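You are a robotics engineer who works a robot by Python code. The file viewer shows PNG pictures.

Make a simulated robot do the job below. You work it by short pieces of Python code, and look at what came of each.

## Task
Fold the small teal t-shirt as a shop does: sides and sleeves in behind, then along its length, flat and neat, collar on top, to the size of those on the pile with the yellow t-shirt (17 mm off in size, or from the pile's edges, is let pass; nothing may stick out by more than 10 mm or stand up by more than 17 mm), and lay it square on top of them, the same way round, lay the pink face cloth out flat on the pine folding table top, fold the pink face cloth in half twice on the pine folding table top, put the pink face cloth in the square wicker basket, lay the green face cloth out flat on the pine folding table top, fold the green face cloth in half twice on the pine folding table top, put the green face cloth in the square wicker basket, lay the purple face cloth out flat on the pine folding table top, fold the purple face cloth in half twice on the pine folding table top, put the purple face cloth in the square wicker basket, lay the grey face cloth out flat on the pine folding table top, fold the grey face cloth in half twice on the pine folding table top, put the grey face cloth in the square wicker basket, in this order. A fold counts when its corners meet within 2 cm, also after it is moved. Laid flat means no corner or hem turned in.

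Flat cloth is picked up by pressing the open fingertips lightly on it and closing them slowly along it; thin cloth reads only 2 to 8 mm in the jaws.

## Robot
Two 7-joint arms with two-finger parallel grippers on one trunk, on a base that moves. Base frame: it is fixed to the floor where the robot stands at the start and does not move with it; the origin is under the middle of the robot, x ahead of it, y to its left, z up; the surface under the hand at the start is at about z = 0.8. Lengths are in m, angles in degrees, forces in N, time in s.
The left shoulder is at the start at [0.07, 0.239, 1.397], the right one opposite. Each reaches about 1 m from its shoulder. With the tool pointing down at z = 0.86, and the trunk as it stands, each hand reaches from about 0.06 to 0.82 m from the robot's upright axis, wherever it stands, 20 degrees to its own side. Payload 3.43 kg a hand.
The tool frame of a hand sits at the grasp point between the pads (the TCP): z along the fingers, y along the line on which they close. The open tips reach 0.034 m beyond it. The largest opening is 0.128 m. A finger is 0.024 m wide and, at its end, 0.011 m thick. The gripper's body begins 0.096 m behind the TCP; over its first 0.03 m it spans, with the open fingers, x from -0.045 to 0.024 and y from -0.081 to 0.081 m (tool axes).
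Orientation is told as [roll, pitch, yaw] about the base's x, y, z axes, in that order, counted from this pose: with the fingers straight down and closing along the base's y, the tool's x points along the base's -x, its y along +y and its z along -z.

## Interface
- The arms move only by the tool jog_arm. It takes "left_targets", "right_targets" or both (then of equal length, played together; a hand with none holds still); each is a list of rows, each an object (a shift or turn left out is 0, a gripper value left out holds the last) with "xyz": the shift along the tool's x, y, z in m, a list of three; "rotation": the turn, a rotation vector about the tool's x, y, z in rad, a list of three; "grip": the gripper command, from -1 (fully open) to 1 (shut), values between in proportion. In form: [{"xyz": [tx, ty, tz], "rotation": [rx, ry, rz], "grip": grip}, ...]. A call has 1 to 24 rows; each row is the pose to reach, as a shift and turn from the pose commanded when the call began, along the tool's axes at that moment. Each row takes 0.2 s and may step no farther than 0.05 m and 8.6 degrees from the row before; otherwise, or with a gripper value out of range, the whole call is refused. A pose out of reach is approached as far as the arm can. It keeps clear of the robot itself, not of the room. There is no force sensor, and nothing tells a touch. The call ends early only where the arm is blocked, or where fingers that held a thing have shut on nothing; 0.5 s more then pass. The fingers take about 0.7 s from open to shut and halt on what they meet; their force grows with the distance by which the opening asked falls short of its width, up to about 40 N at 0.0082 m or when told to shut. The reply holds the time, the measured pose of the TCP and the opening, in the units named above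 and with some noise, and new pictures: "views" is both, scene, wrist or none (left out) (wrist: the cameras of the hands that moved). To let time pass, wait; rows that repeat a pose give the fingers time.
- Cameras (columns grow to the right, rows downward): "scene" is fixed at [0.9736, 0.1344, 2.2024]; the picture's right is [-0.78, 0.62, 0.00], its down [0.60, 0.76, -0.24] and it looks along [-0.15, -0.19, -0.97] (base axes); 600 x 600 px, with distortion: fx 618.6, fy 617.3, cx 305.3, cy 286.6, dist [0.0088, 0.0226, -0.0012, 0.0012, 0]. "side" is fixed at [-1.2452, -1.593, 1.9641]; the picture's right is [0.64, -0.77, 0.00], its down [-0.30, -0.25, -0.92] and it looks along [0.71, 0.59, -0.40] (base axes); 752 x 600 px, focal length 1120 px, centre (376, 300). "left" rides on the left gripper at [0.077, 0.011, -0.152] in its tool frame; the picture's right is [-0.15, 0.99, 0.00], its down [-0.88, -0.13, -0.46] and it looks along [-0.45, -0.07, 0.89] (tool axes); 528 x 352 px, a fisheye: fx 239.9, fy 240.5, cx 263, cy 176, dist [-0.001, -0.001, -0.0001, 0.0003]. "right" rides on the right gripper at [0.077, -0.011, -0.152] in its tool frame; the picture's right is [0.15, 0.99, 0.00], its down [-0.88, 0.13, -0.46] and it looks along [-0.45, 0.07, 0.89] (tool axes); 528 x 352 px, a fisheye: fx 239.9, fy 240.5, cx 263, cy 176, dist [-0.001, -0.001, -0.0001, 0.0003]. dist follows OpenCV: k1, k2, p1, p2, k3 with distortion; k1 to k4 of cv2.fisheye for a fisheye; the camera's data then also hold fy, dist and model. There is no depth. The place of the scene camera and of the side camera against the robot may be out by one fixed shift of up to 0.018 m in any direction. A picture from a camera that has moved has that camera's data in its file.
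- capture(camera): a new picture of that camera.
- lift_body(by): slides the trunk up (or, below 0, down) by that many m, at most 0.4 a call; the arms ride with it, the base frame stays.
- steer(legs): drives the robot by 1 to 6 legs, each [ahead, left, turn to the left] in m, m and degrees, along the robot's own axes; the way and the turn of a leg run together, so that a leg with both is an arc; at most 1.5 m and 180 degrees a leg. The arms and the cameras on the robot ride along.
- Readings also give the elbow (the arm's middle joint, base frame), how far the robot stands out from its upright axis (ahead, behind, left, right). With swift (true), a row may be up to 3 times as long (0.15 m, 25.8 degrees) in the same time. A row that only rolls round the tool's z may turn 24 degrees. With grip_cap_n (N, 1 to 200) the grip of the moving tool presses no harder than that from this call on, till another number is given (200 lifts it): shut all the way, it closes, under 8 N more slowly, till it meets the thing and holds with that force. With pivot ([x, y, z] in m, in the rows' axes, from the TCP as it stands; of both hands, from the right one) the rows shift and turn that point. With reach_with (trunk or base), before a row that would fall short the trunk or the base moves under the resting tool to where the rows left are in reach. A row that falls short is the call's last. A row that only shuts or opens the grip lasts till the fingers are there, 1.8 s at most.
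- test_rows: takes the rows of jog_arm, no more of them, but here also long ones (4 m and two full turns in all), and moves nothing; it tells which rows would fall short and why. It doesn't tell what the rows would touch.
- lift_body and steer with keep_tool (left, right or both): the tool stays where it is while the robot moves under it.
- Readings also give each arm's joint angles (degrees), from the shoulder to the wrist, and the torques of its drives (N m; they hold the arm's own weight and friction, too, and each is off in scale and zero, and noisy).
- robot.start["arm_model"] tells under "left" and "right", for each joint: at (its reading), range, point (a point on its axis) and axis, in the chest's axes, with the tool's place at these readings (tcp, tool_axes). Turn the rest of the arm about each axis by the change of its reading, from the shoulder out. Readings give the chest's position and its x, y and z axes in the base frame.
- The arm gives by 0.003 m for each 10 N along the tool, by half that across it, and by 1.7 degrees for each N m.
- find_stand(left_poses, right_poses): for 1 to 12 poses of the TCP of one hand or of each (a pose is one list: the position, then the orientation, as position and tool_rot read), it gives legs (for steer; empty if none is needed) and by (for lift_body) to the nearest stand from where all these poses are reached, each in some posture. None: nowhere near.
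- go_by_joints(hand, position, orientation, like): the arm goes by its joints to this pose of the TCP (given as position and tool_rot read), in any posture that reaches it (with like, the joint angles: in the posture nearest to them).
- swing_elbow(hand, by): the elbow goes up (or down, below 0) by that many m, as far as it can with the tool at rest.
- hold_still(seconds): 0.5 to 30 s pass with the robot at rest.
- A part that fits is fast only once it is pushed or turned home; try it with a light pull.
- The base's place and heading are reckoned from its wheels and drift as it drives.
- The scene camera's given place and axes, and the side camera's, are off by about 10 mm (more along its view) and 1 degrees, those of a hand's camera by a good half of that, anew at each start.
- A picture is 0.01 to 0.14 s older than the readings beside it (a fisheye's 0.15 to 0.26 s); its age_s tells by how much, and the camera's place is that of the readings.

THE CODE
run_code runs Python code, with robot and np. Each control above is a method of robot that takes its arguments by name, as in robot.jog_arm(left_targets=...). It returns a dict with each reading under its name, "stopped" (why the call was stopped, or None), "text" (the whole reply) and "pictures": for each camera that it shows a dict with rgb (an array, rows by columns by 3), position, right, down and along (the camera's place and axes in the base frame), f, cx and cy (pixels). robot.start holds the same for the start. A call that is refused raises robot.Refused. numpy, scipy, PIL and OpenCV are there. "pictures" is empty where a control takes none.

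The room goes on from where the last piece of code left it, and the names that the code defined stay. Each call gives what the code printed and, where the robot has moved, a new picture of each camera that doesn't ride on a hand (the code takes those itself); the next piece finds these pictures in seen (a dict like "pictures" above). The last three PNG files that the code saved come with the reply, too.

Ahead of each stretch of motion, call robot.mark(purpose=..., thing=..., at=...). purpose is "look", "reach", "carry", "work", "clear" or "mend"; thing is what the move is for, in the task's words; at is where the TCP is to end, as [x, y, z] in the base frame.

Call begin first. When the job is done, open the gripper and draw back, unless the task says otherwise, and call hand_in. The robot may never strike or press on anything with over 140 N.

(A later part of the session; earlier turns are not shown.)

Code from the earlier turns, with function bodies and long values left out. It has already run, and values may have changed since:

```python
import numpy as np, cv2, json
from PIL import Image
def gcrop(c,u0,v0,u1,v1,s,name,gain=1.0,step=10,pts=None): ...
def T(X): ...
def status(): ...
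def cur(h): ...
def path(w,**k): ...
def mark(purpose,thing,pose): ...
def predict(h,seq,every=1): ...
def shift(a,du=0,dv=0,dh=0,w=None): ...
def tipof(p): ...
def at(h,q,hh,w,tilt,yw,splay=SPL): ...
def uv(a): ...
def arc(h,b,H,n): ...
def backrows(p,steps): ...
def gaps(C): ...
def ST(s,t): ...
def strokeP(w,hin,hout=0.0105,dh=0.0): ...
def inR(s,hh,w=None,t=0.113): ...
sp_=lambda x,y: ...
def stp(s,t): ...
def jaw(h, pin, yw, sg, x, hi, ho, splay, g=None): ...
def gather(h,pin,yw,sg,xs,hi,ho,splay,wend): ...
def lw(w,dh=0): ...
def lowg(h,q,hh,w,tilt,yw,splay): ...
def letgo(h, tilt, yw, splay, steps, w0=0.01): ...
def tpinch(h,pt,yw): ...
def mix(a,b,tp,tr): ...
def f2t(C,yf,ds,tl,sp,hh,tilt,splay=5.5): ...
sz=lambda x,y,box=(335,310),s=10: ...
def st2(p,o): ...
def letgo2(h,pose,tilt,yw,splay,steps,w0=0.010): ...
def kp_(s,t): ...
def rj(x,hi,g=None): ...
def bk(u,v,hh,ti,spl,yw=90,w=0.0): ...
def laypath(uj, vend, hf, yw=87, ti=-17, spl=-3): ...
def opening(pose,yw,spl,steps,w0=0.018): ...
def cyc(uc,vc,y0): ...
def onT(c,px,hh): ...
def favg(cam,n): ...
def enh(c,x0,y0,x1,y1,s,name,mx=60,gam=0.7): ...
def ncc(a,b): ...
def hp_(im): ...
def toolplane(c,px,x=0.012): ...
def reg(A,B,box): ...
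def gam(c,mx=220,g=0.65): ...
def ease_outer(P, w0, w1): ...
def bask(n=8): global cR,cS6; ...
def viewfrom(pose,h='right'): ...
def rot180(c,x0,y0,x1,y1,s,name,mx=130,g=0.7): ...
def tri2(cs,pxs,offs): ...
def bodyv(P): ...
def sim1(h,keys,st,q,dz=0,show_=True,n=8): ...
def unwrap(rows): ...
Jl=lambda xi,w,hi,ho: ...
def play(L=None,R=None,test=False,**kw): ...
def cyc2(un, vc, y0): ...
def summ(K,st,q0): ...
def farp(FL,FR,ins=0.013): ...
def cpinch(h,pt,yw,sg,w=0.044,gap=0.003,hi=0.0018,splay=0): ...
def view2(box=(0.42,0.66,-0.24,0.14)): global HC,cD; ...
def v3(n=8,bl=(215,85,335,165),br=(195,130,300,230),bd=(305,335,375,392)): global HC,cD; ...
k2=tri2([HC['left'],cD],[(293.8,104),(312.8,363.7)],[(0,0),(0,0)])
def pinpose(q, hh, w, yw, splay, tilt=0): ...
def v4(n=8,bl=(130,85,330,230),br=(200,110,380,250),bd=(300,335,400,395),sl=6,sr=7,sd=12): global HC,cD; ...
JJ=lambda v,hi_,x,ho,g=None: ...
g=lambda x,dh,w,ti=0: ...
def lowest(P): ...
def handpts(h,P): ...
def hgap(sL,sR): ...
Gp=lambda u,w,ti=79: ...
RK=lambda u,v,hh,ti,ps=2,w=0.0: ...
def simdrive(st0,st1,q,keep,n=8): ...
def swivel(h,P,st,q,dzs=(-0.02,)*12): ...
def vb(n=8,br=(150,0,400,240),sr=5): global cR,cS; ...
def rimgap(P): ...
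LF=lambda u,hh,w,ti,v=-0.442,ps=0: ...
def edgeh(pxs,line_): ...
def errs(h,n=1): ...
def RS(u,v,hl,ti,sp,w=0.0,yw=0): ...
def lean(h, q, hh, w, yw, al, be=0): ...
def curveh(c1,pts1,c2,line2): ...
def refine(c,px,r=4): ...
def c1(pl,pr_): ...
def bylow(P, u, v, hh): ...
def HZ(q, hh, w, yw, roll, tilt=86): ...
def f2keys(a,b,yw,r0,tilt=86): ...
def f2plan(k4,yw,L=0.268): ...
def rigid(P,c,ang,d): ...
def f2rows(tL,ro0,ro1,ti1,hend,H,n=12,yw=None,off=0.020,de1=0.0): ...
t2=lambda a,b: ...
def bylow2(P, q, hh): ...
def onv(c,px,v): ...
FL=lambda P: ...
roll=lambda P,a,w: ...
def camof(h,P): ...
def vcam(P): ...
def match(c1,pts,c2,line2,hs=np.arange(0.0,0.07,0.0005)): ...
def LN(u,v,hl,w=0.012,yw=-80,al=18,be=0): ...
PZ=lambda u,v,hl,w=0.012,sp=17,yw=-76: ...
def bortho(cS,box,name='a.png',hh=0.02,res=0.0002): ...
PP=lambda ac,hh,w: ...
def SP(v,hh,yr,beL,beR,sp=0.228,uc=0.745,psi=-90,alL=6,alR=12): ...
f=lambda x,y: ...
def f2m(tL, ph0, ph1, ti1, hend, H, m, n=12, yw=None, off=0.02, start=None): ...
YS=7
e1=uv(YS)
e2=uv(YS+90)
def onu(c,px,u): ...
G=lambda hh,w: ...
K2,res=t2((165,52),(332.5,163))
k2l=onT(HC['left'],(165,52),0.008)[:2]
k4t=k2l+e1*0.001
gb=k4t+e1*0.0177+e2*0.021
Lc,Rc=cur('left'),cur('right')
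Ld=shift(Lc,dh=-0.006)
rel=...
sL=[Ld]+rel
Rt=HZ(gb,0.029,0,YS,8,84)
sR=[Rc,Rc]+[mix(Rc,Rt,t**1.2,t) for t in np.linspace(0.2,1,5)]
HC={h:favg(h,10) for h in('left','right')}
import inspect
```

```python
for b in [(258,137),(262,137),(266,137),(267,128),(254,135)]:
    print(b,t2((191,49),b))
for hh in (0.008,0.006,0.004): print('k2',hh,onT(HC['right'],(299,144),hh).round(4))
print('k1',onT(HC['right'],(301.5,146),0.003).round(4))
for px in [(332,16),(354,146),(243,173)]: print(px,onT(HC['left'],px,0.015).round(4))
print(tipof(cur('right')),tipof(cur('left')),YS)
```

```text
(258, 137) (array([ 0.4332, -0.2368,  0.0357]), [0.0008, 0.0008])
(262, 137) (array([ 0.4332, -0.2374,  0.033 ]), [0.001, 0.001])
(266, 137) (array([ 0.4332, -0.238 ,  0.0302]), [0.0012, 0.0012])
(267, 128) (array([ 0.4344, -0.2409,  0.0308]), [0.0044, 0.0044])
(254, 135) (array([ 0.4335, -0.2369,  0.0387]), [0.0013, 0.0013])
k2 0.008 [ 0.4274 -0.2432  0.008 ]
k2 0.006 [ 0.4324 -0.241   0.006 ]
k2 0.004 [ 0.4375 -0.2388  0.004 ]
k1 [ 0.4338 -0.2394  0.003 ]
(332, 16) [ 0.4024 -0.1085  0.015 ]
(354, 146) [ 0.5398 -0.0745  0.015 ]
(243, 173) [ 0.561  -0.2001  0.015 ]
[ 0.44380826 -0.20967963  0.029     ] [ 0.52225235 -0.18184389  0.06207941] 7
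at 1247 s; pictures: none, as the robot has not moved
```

```python
e1=uv(12);e2=uv(102)
pc=np.array([0.514,-0.157])
PIN=at('left',pc,0.0152,0.052,0,103,3)
sL=path([cur('left'),shift(PIN,dh=0.016),PIN],step=0.016)
q=tipof(cur('right'))[:2]
sR=[cur('right')]*(len(sL)-2)+[HZ(q,0.027,0,7,6,84),HZ(q,0.025,0,7,4,84)]
sR+=[HZ(q,0.028,0.012,7,2,84),HZ(q-0.002*e1,0.031,0.018,7,1,84),HZ(q-0.012*e1,0.0315,0.020,7,0,84),HZ(q-0.028*e1,0.031,0.022,7,0,84),HZ(q-0.048*e1,0.028,0.032,6,0,82),HZ(q-0.066*e1+np.array([0,0.012]),0.02,0.05,5,0,80),RK(0.370,-0.195,0.0115,79,4,0.064)]
play(sL,sR,test=True)
mark('clear','pink face cloth',sR[-1]);r=play(sL,sR);status()
view2(box=(0.38,0.62,-0.30,-0.04))
Image.fromarray(np.vstack([gam(HC[h],230,0.8)['rgb'] for h in('left','right')])).resize((1056,1408),Image.BICUBIC).save('h.png')
```

```text
test 12 rows: every row is in reach
left tcp [ 0.513  -0.1593  0.0506] err [ 0.7 -1.9  1.4] ori [13.1  0.7 -3. ] w 0.0516 elbow [0.44 0.17 0.31] q [47, 0, -86, 87, 44, -91, 98]
right tcp [ 0.3374 -0.1979  0.0183] err [ 0.7 -0.6  0.3] ori [ 90.7   3.9 -79.1] w 0.0638 elbow [ 0.14 -0.5   0.23] q [2, 36, -97, 101, -82, -89, 24]
t 1250.5 stopped None chest z 1.3961
at 1250 s; pictures: scene, side, a.png, d.png, h.png
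```

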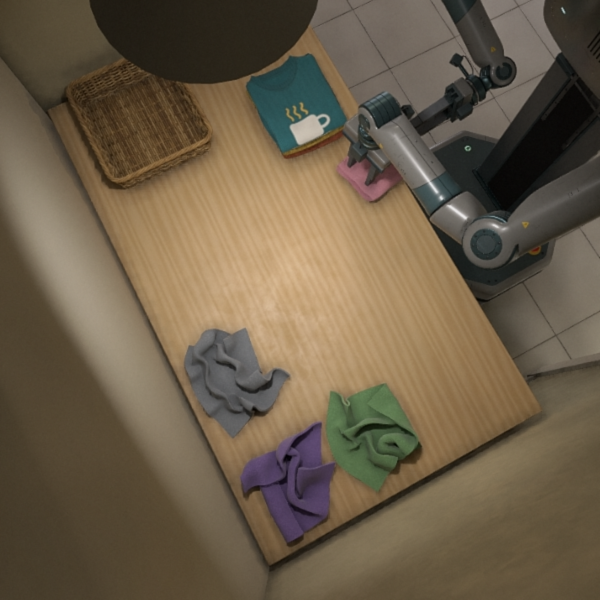

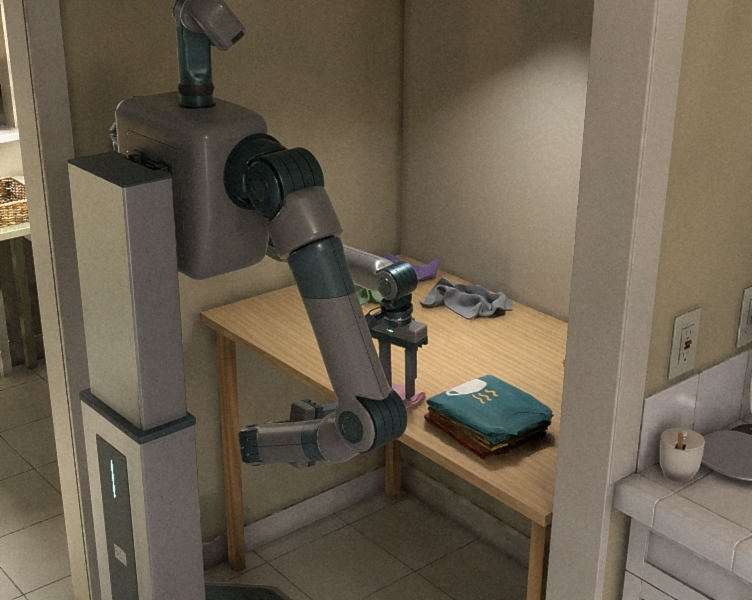

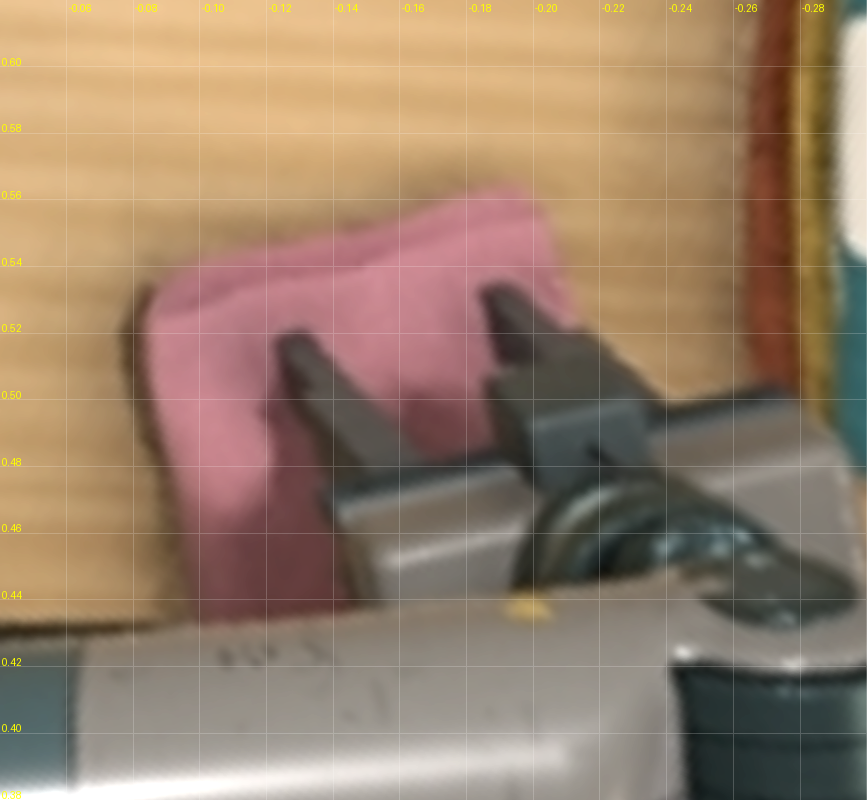

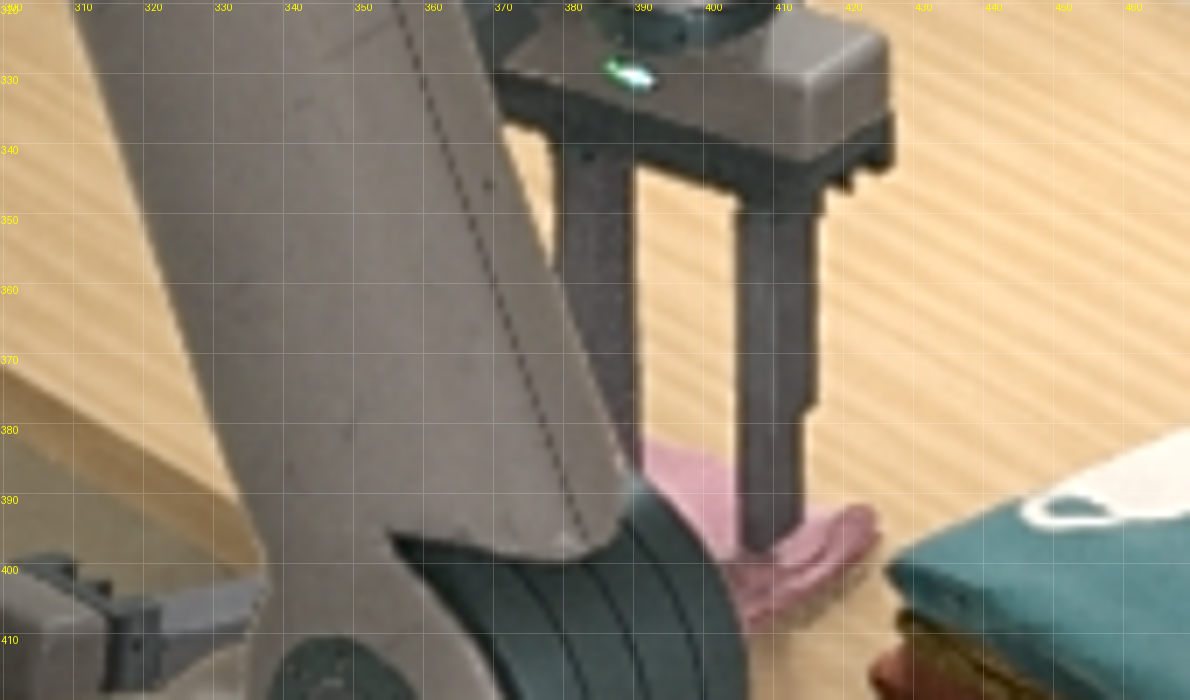

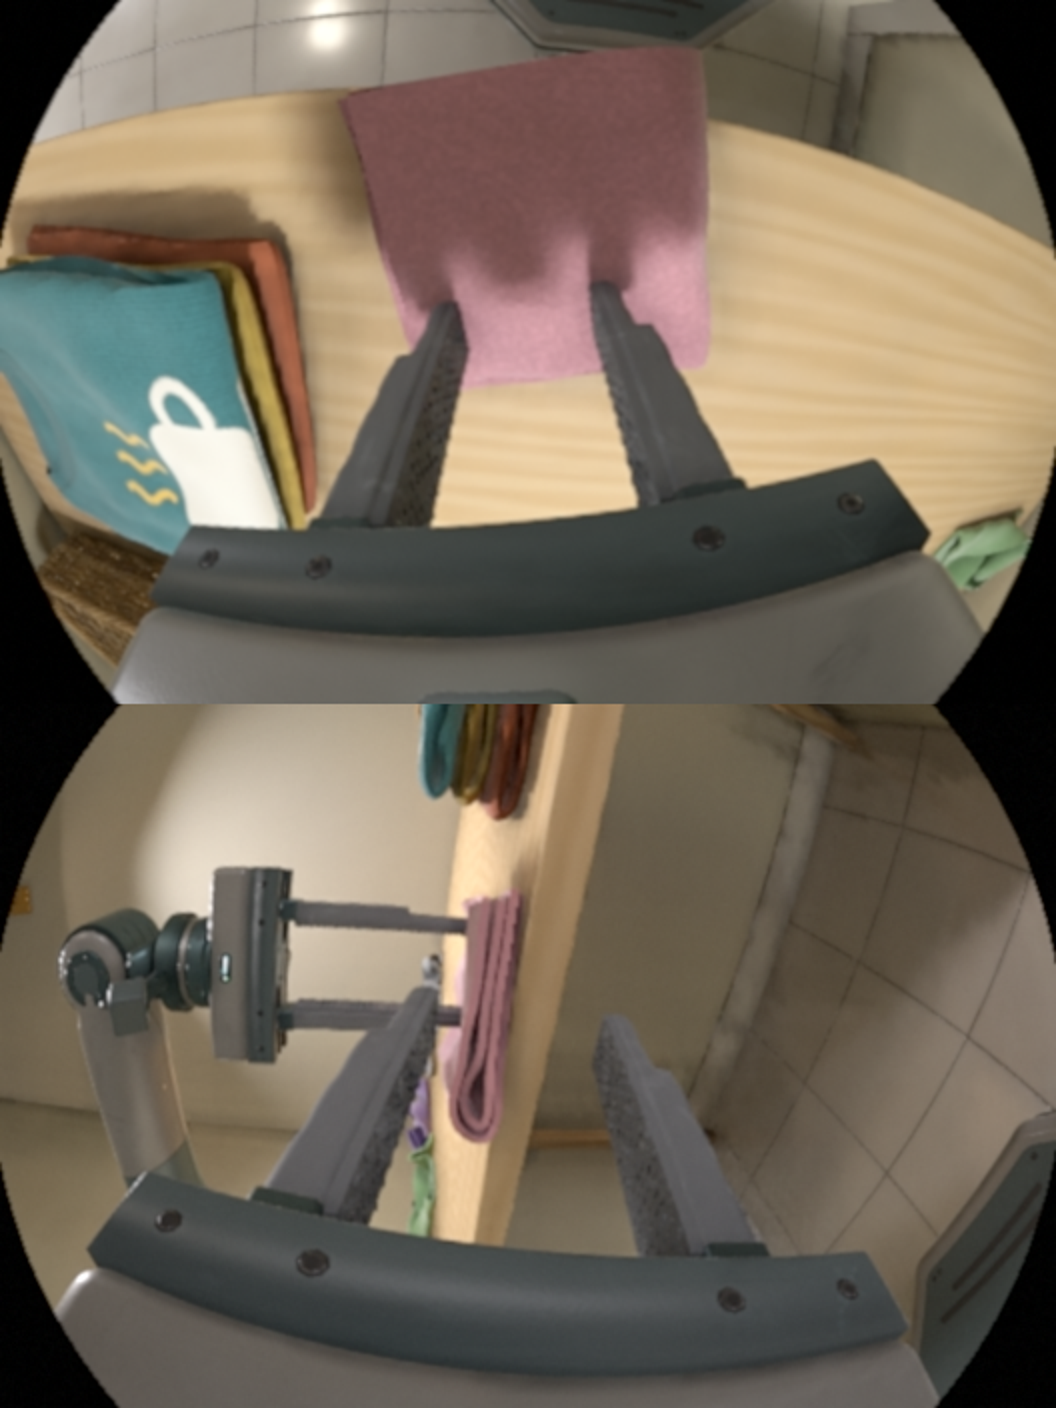

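```python
gcrop(gam(HC['right'],220,0.7),215,85,285,145,14,'a.png',1.0,5)
gcrop(gam(HC['left'],200,0.7),155,30,225,100,13,'b.png',1.0,5)
```

```text
at 1250 s; pictures: a.png, b.png
```

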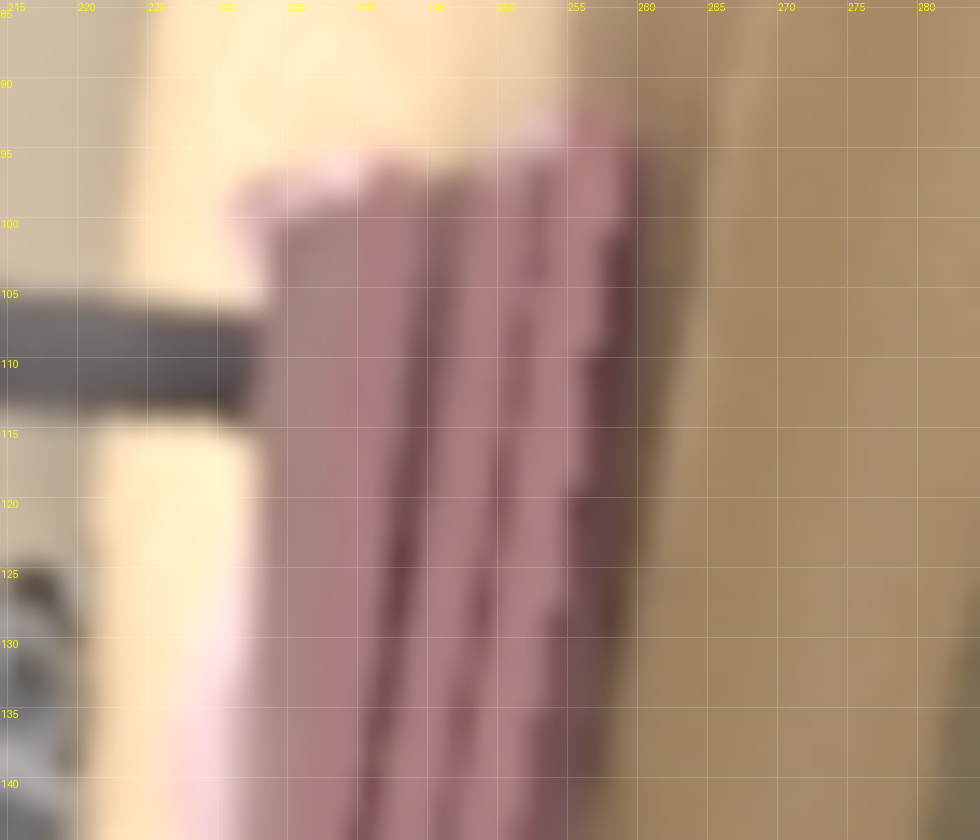

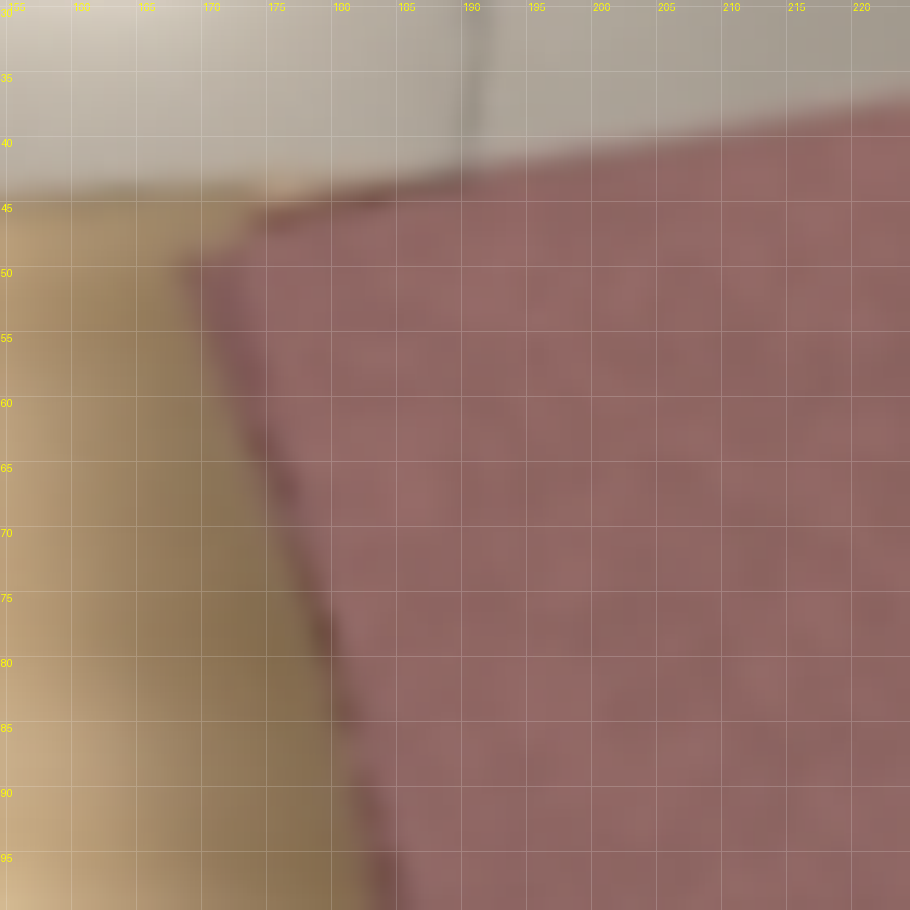

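```python
print('k4',t2((173,48),(241,96)));print('k2',t2((168,49.5),(256.5,92.5)));print('k3?',t2((174,45.5),(249,97)))
for nm,px,hs in(('k4',(241,96),(0.018,0.02)),('k3',(249,97),(0.012,0.0135)),('k2',(256.5,92.5),(0.007,0.008)),('k1',(260,94.5),(0.002,0.003))):
    print(nm,[onT(HC['right'],px,h_).round(4) for h_ in hs])
for px in [(345,23),(354,182),(232,192)]: print(px,onT(HC['left'],px,0.018).round(4))
```

```text
k4 (array([ 0.4305, -0.2318,  0.0226]), [0.0024, 0.0024])
k2 (array([ 0.431 , -0.2388,  0.009 ]), [0.0003, 0.0003])
k3? (array([ 0.4284, -0.2328,  0.0154]), [0.0016, 0.0016])
k4 [array([ 0.4727, -0.2246,  0.018 ]), array([ 0.4571, -0.2281,  0.02  ])]
k3 [array([ 0.4531, -0.2289,  0.012 ]), array([ 0.4439, -0.2309,  0.0135])]
k2 [array([ 0.4421, -0.2369,  0.007 ]), array([ 0.4369, -0.2379,  0.008 ])]
k1 [array([ 0.4475, -0.2342,  0.002 ]), array([ 0.4427, -0.2352,  0.003 ])]
(345, 23) [ 0.4018 -0.1099  0.018 ]
(354, 182) [ 0.5313 -0.075   0.018 ]
(232, 192) [ 0.55   -0.1836  0.018 ]
at 1250 s; pictures: none, as the robot has not moved
```

```python
P0=cur('left')
sL=[rigid(P0,pc,-10*t,(-0.022*t,0.004*t)) for t in (0.12,0.35,0.62,0.86,1.0)]
mark('work','pink face cloth',sL[-1]);r=play(sL,None);status()
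view2(box=(0.38,0.62,-0.30,-0.04))
Image.fromarray(np.vstack([gam(HC[h],230,0.8)['rgb'] for h in('left','right')])).resize((1056,1408),Image.BICUBIC).save('h.png')
gcrop(gam(HC['right'],220,0.7),205,85,305,245,7,'d.png',1.0,10)
```

```text
left tcp [ 0.4921 -0.1551  0.0508] err [ 1.9 -2.   1.6] ori [ 3.  -0.1 -3.4] w 0.0516 elbow [0.44 0.18 0.31] q [47, 2, -89, 92, 44, -90, 92]
right tcp [ 0.3375 -0.1978  0.0184] err [ 0.8 -0.4  0.4] ori [ 90.7   3.9 -79.1] w 0.0638 elbow [ 0.14 -0.5   0.23] q [2, 36, -97, 101, -82, -89, 24]
t 1251.8 stopped None chest z 1.3961
at 1252 s; pictures: scene, side, a.png, h.png, d.png
```

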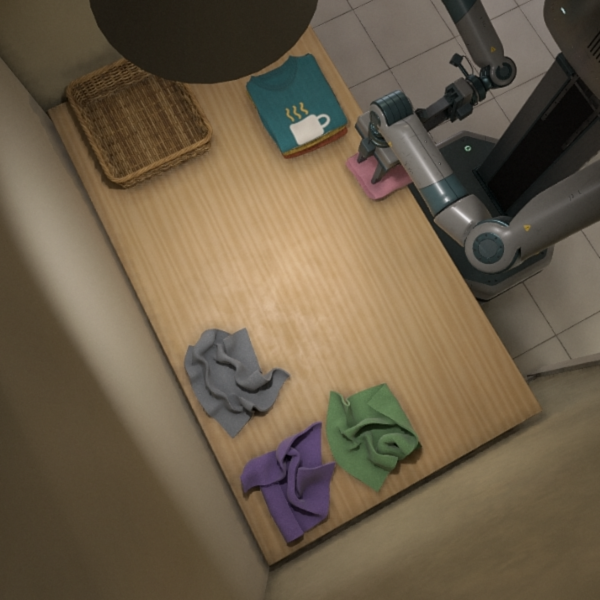

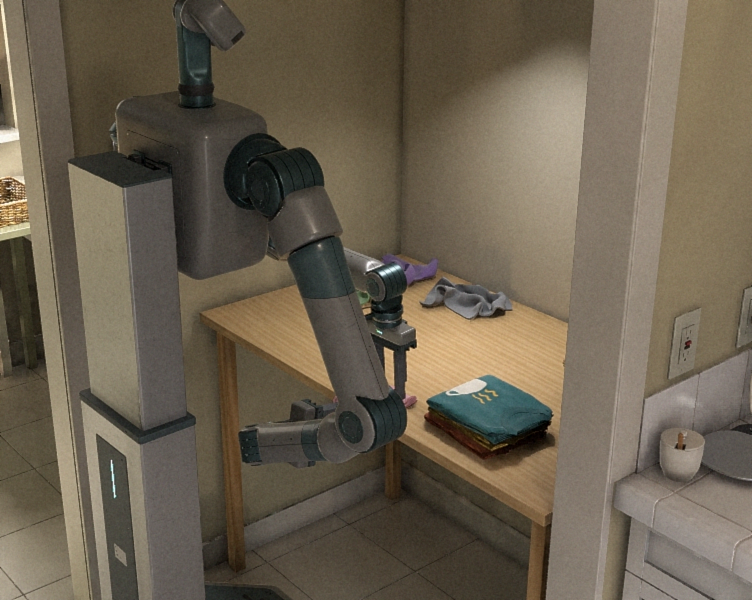

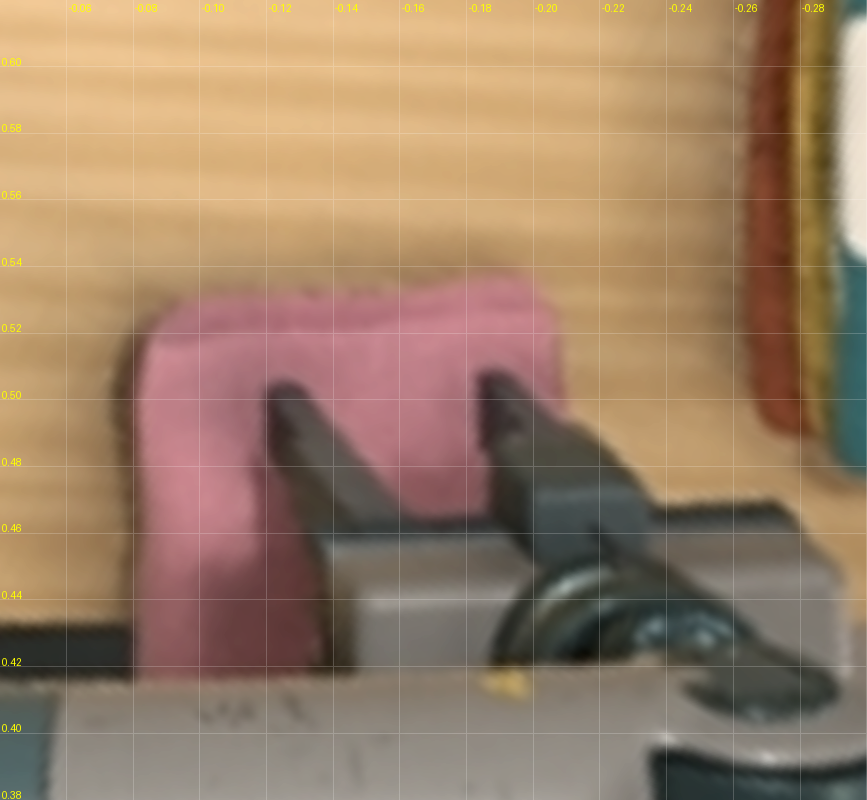

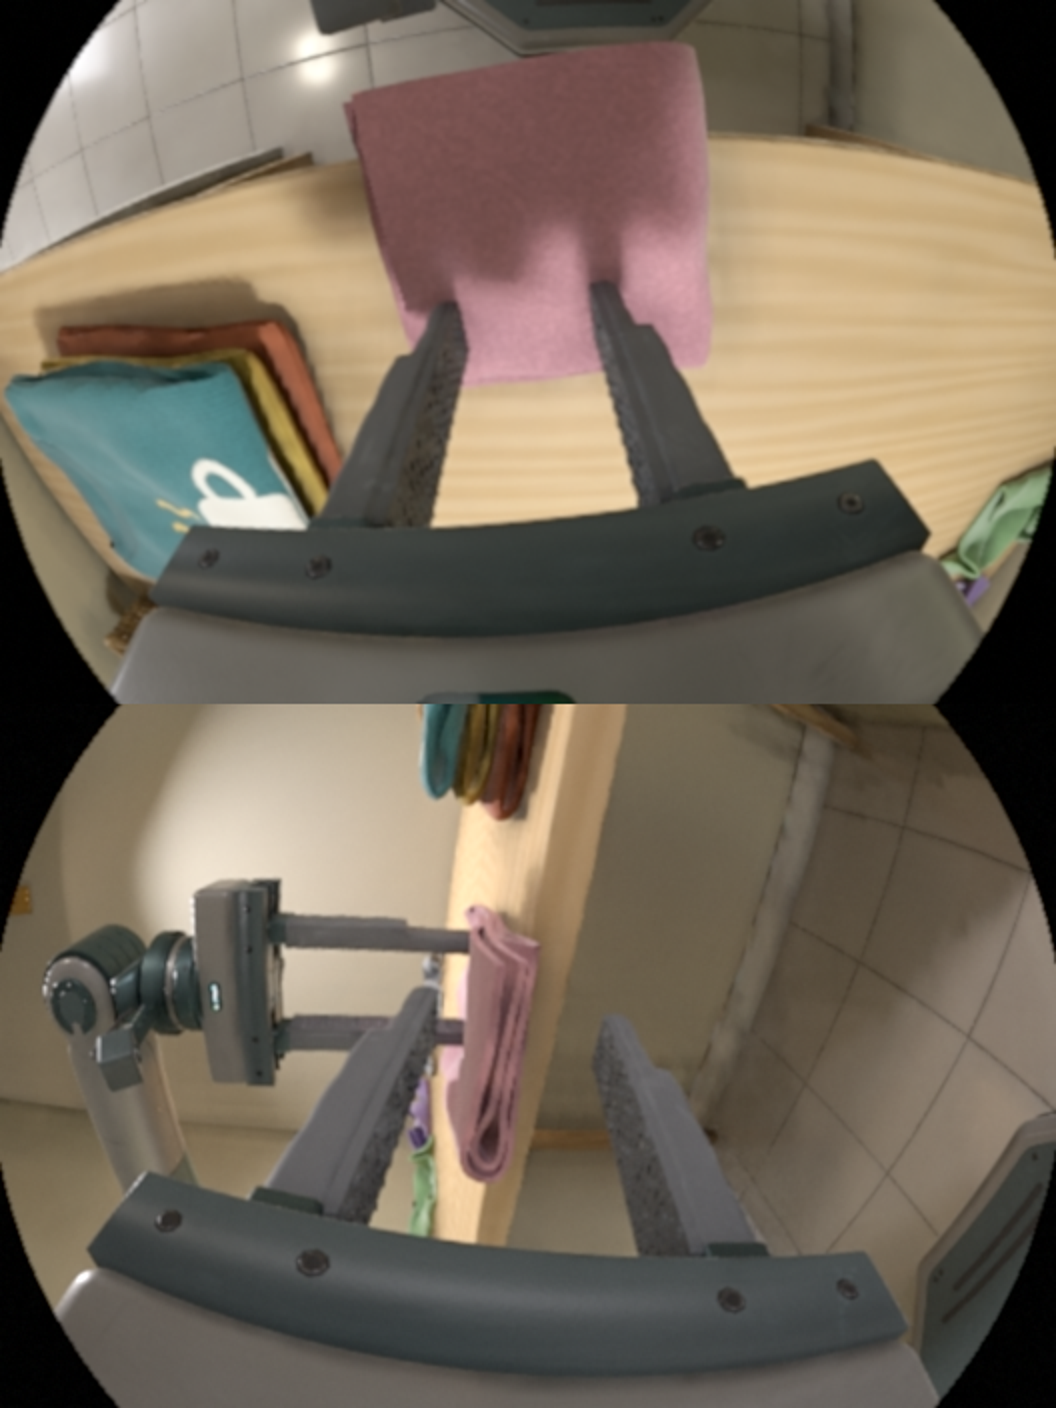

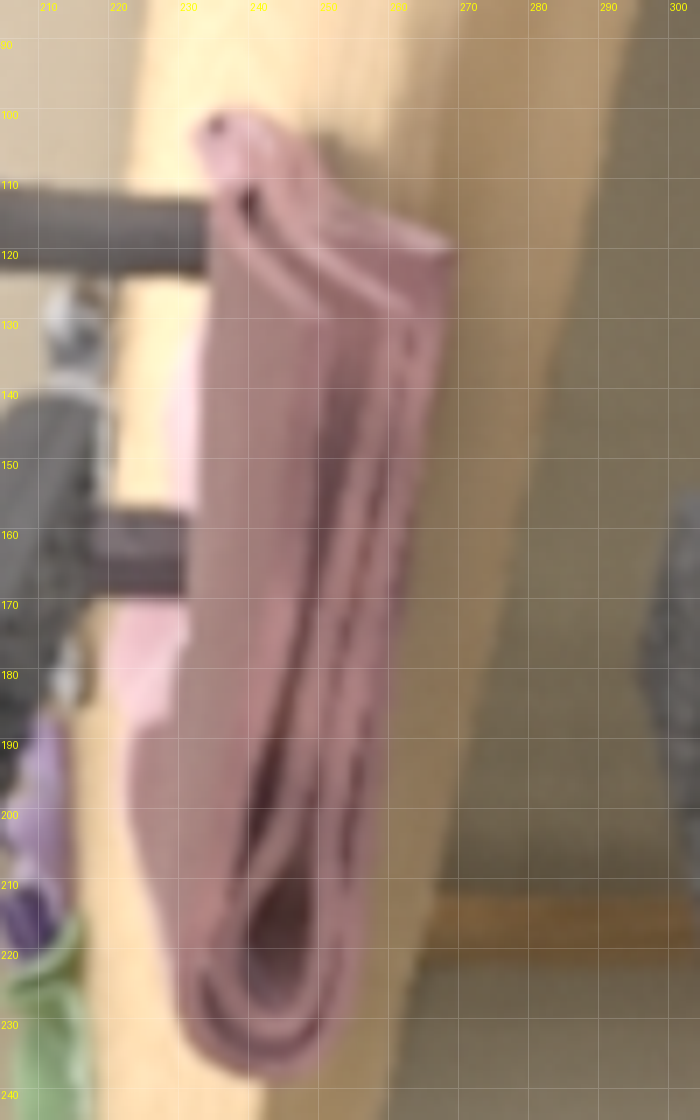

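```python
print('k4',t2((176,47.5),(251,130)));print('k2',t2((172,51),(268,119.5)));print('k3?',t2((176,47),(263,128)))
print('tube',t2((345,23),(240,238)))
gcrop(gam(HC['left'],200,0.7),155,30,225,100,13,'b.png',1.0,5)
print([n for n in ['rimgap','hgap','lowest','predict','runsim','sim1','simdrive','swivel','ride','landcal'] if n in globals()])
```

```text
k4 (array([ 0.3983, -0.2114,  0.0145]), [0.0009, 0.0009])
k2 (array([ 0.4   , -0.2211,  0.0005]), [0.0018, 0.0018])
k3? (array([ 0.3974, -0.2148,  0.0045]), [0.0008, 0.0008])
tube (array([ 0.3917, -0.0859,  0.0103]), [0.0012, 0.0012])
['rimgap', 'hgap', 'lowest', 'predict', 'runsim', 'sim1', 'simdrive', 'swivel', 'ride', 'landcal']
at 1252 s; pictures: b.png
```

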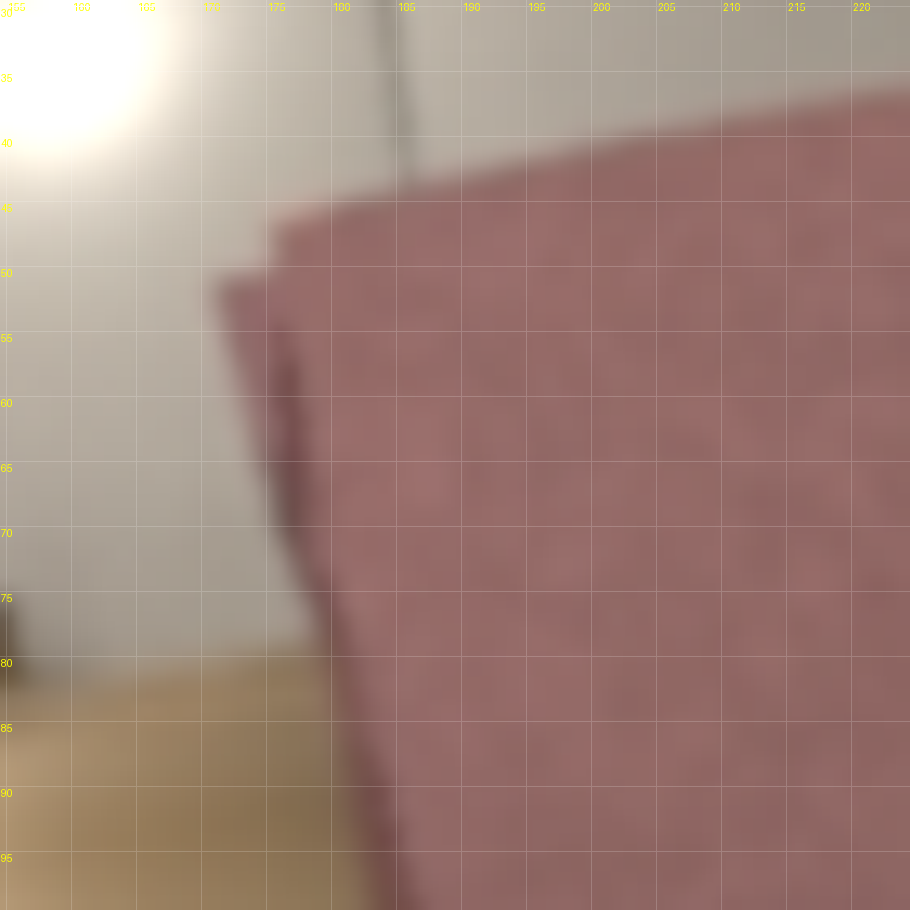

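```python
vj=-0.173;ps=3
sR=path([cur('right'),RK(0.385,vj-0.002,0.011,79,ps,0.064),RK(0.4232,vj,0.0095,79,ps,0.058)],step=0.02)
sR+=[RK(0.4232,vj,0.009,79,ps,w) for w in (0.044,0.031,0.021,0.014,0.0,0.0)]
play(None,sR,test=True)
mark('reach','pink face cloth',sR[-1]);r=play(None,sR,grip_cap_n=20);status()
HC={h:favg(h,4) for h in('left','right')}
Image.fromarray(np.vstack([gam(HC[h],230,0.8)['rgb'] for h in('left','right')])).resize((1056,1408),Image.BICUBIC).save('h.png')
```

```text
test 11 rows: every row is in reach
left tcp [ 0.4915 -0.155   0.0507] err [ 1.3 -1.9  1.5] ori [ 3.  -0.  -3.3] w 0.0516 elbow [0.44 0.18 0.31] q [47, 2, -89, 92, 44, -90, 92]
right tcp [ 0.3908 -0.1757  0.0158] err [ 0.9 -1.   0.3] ori [ 90.5   3.  -79.1] w 0.011 elbow [ 0.17 -0.48  0.22] q [5, 33, -94, 100, -77, -86, 23]
t 1256.5 stopped None chest z 1.3961
at 1257 s; pictures: scene, side, h.png
```

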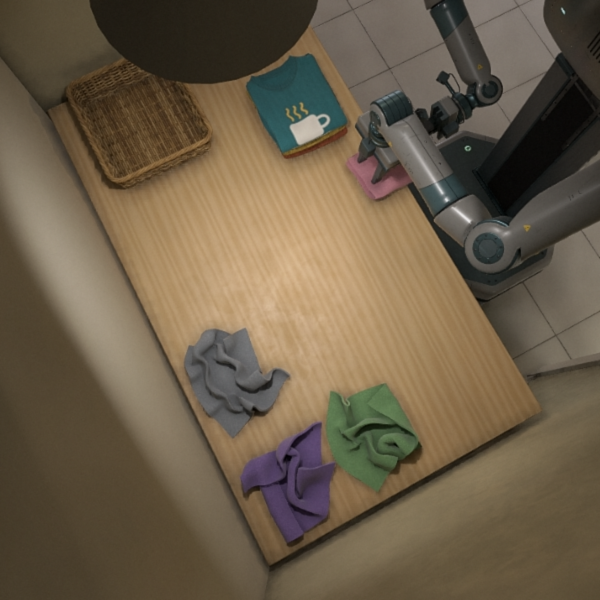

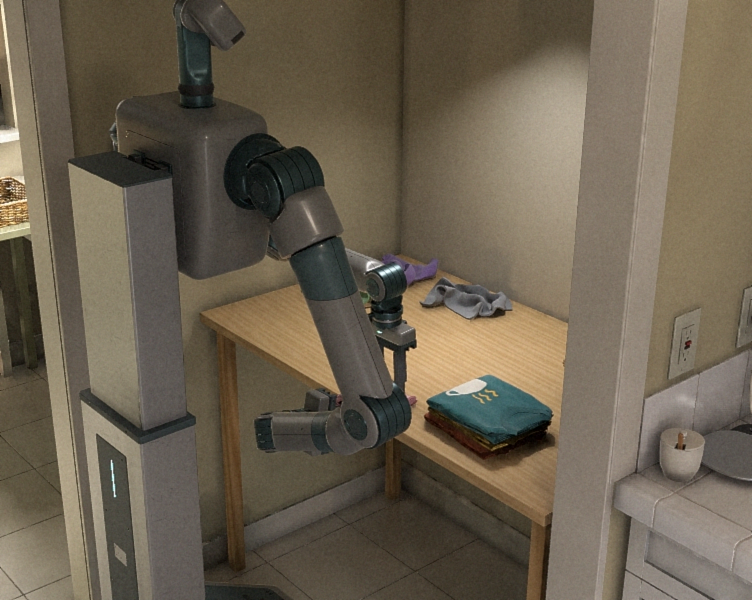

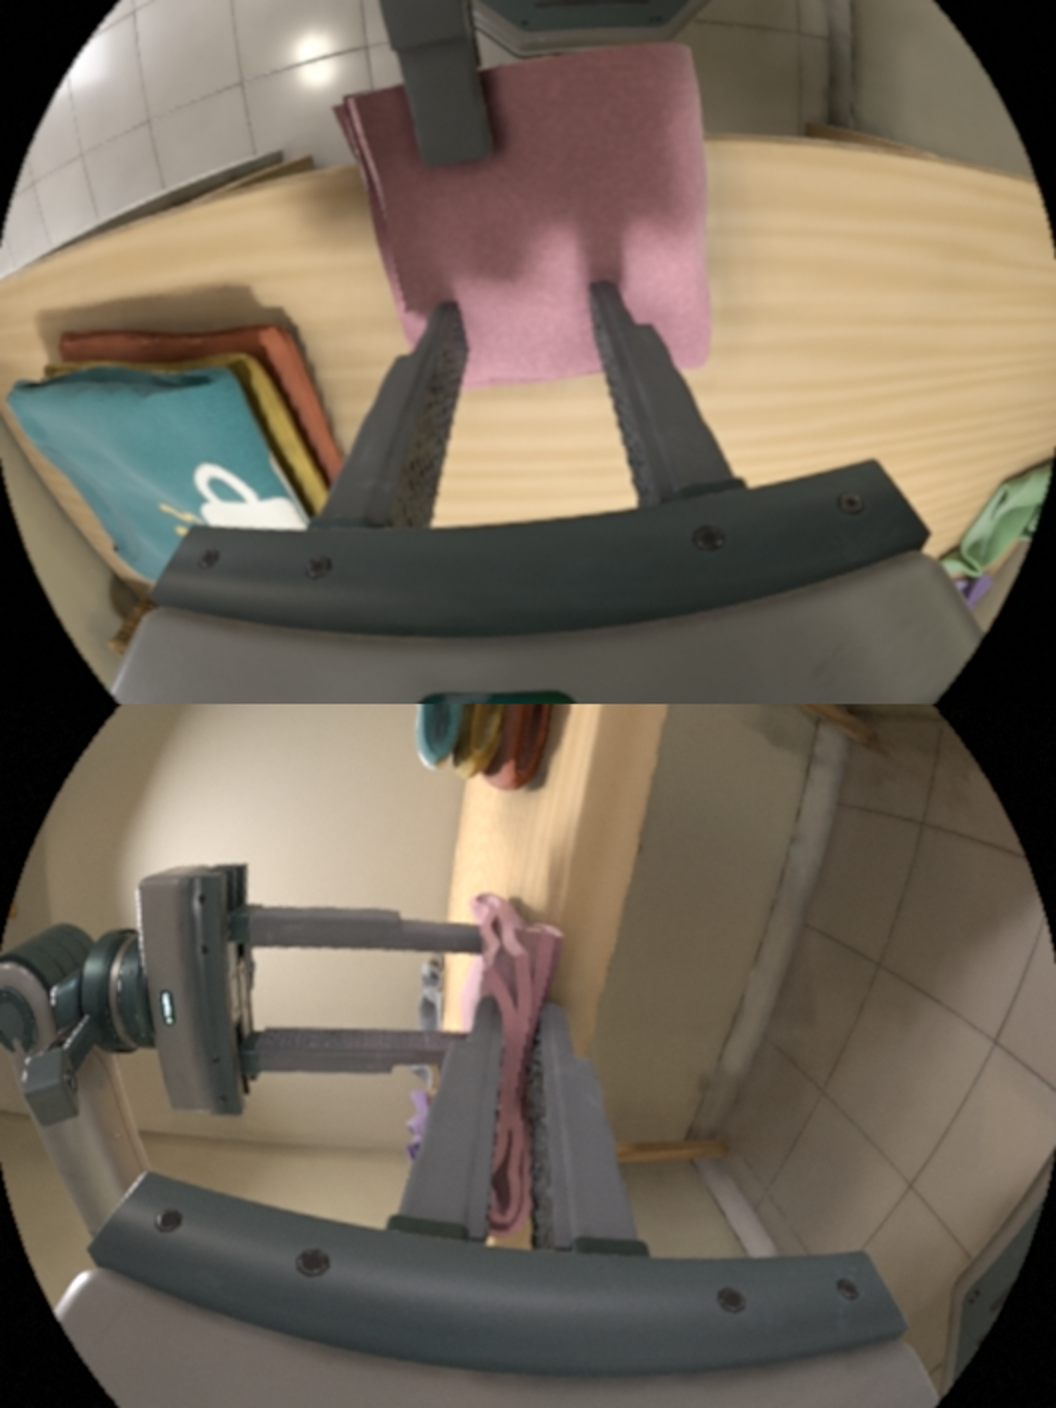

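```python
P0=cur('left')
LP=at('left',(0.57,0.185),0.10,0.044,20,28,-3)
sL=path([P0,shift(P0,dh=0.02),at('left',(0.50,-0.12),0.075,0.05,3,88,3),at('left',(0.53,0.03),0.11,0.046,12,58,0),LP],step=0.04)
sR=[cur('right')]*5+path([cur('right'),RK(0.428,vj,0.033,69,ps),RK(0.455,vj,0.077,52,ps),RK(0.515,vj,0.135,32,ps),RK(0.615,-0.18,0.205,21,ps)],step=0.028,ang=6)
print(len(sL),len(sR),hgap(sL,sR));predict('left',sL);predict('right',sR);play(sL,sR,test=True)
```

```text
12 19 [0.057 0.071 0.087 0.11  0.138 0.165 0.166 0.169 0.172 0.176 0.196 0.211
 0.211 0.213 0.215 0.219 0.223 0.226 0.227]
left elbow v range 0.18 0.45 h min 0.31 end [0.45 0.45 0.46] q [68, 39, -106, 120, 43, -86, 28] res 0.0
right elbow v range -0.52 -0.48 h min 0.22 end [ 0.41 -0.48  0.34] q [44, 33, -57, 125, 39, -105, -25] res 0.0001
test 19 rows: every row is in reach
at 1257 s; pictures: scene, side
```

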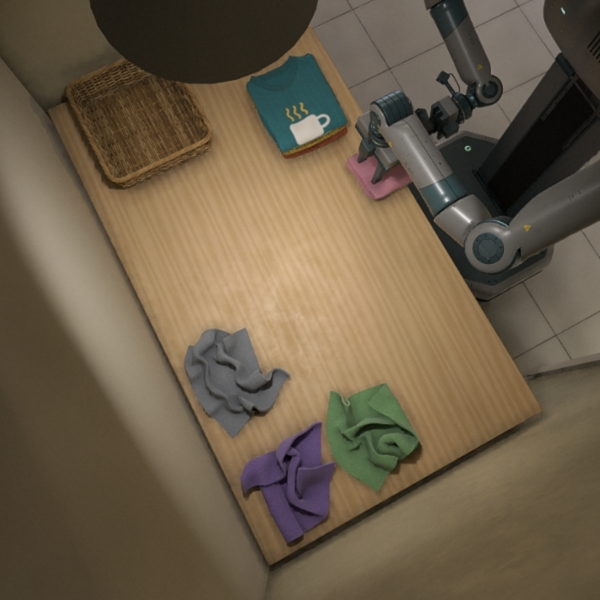

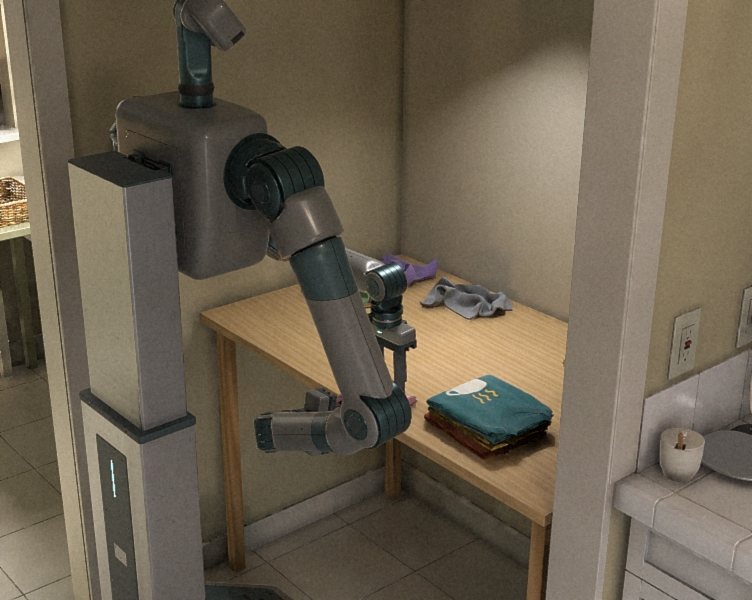

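```python
mark('carry','pink face cloth',sR[-1]);r=play(sL,sR,grip_cap_n=25);status()
HC={h:favg(h,4) for h in('left','right')}
Image.fromarray(np.vstack([gam(HC[h],230,0.8)['rgb'] for h in('left','right')])).resize((1056,1408),Image.BICUBIC).save('h.png')
cD=favg('side',6);gcrop(gam(cD,220,0.8),360,270,530,400,7,'d.png',1.0,10)
```

```text
left tcp [0.5611 0.1774 0.1319] err [ 0.6 -0.6 -0. ] ori [-63.3  12.  -16.7] w 0.0455 elbow [0.45 0.45 0.46] q [69, 39, -106, 121, 42, -87, 30]
right tcp [ 0.603  -0.1815  0.2372] err [ 0.2 -0.8  0.5] ori [ 92.9   1.1 -21. ] w 0.0104 elbow [ 0.41 -0.49  0.34] q [45, 33, -58, 126, 39, -105, -23]
t 1261.5 stopped None chest z 1.3964
at 1262 s; pictures: scene, side, h.png, d.png
```

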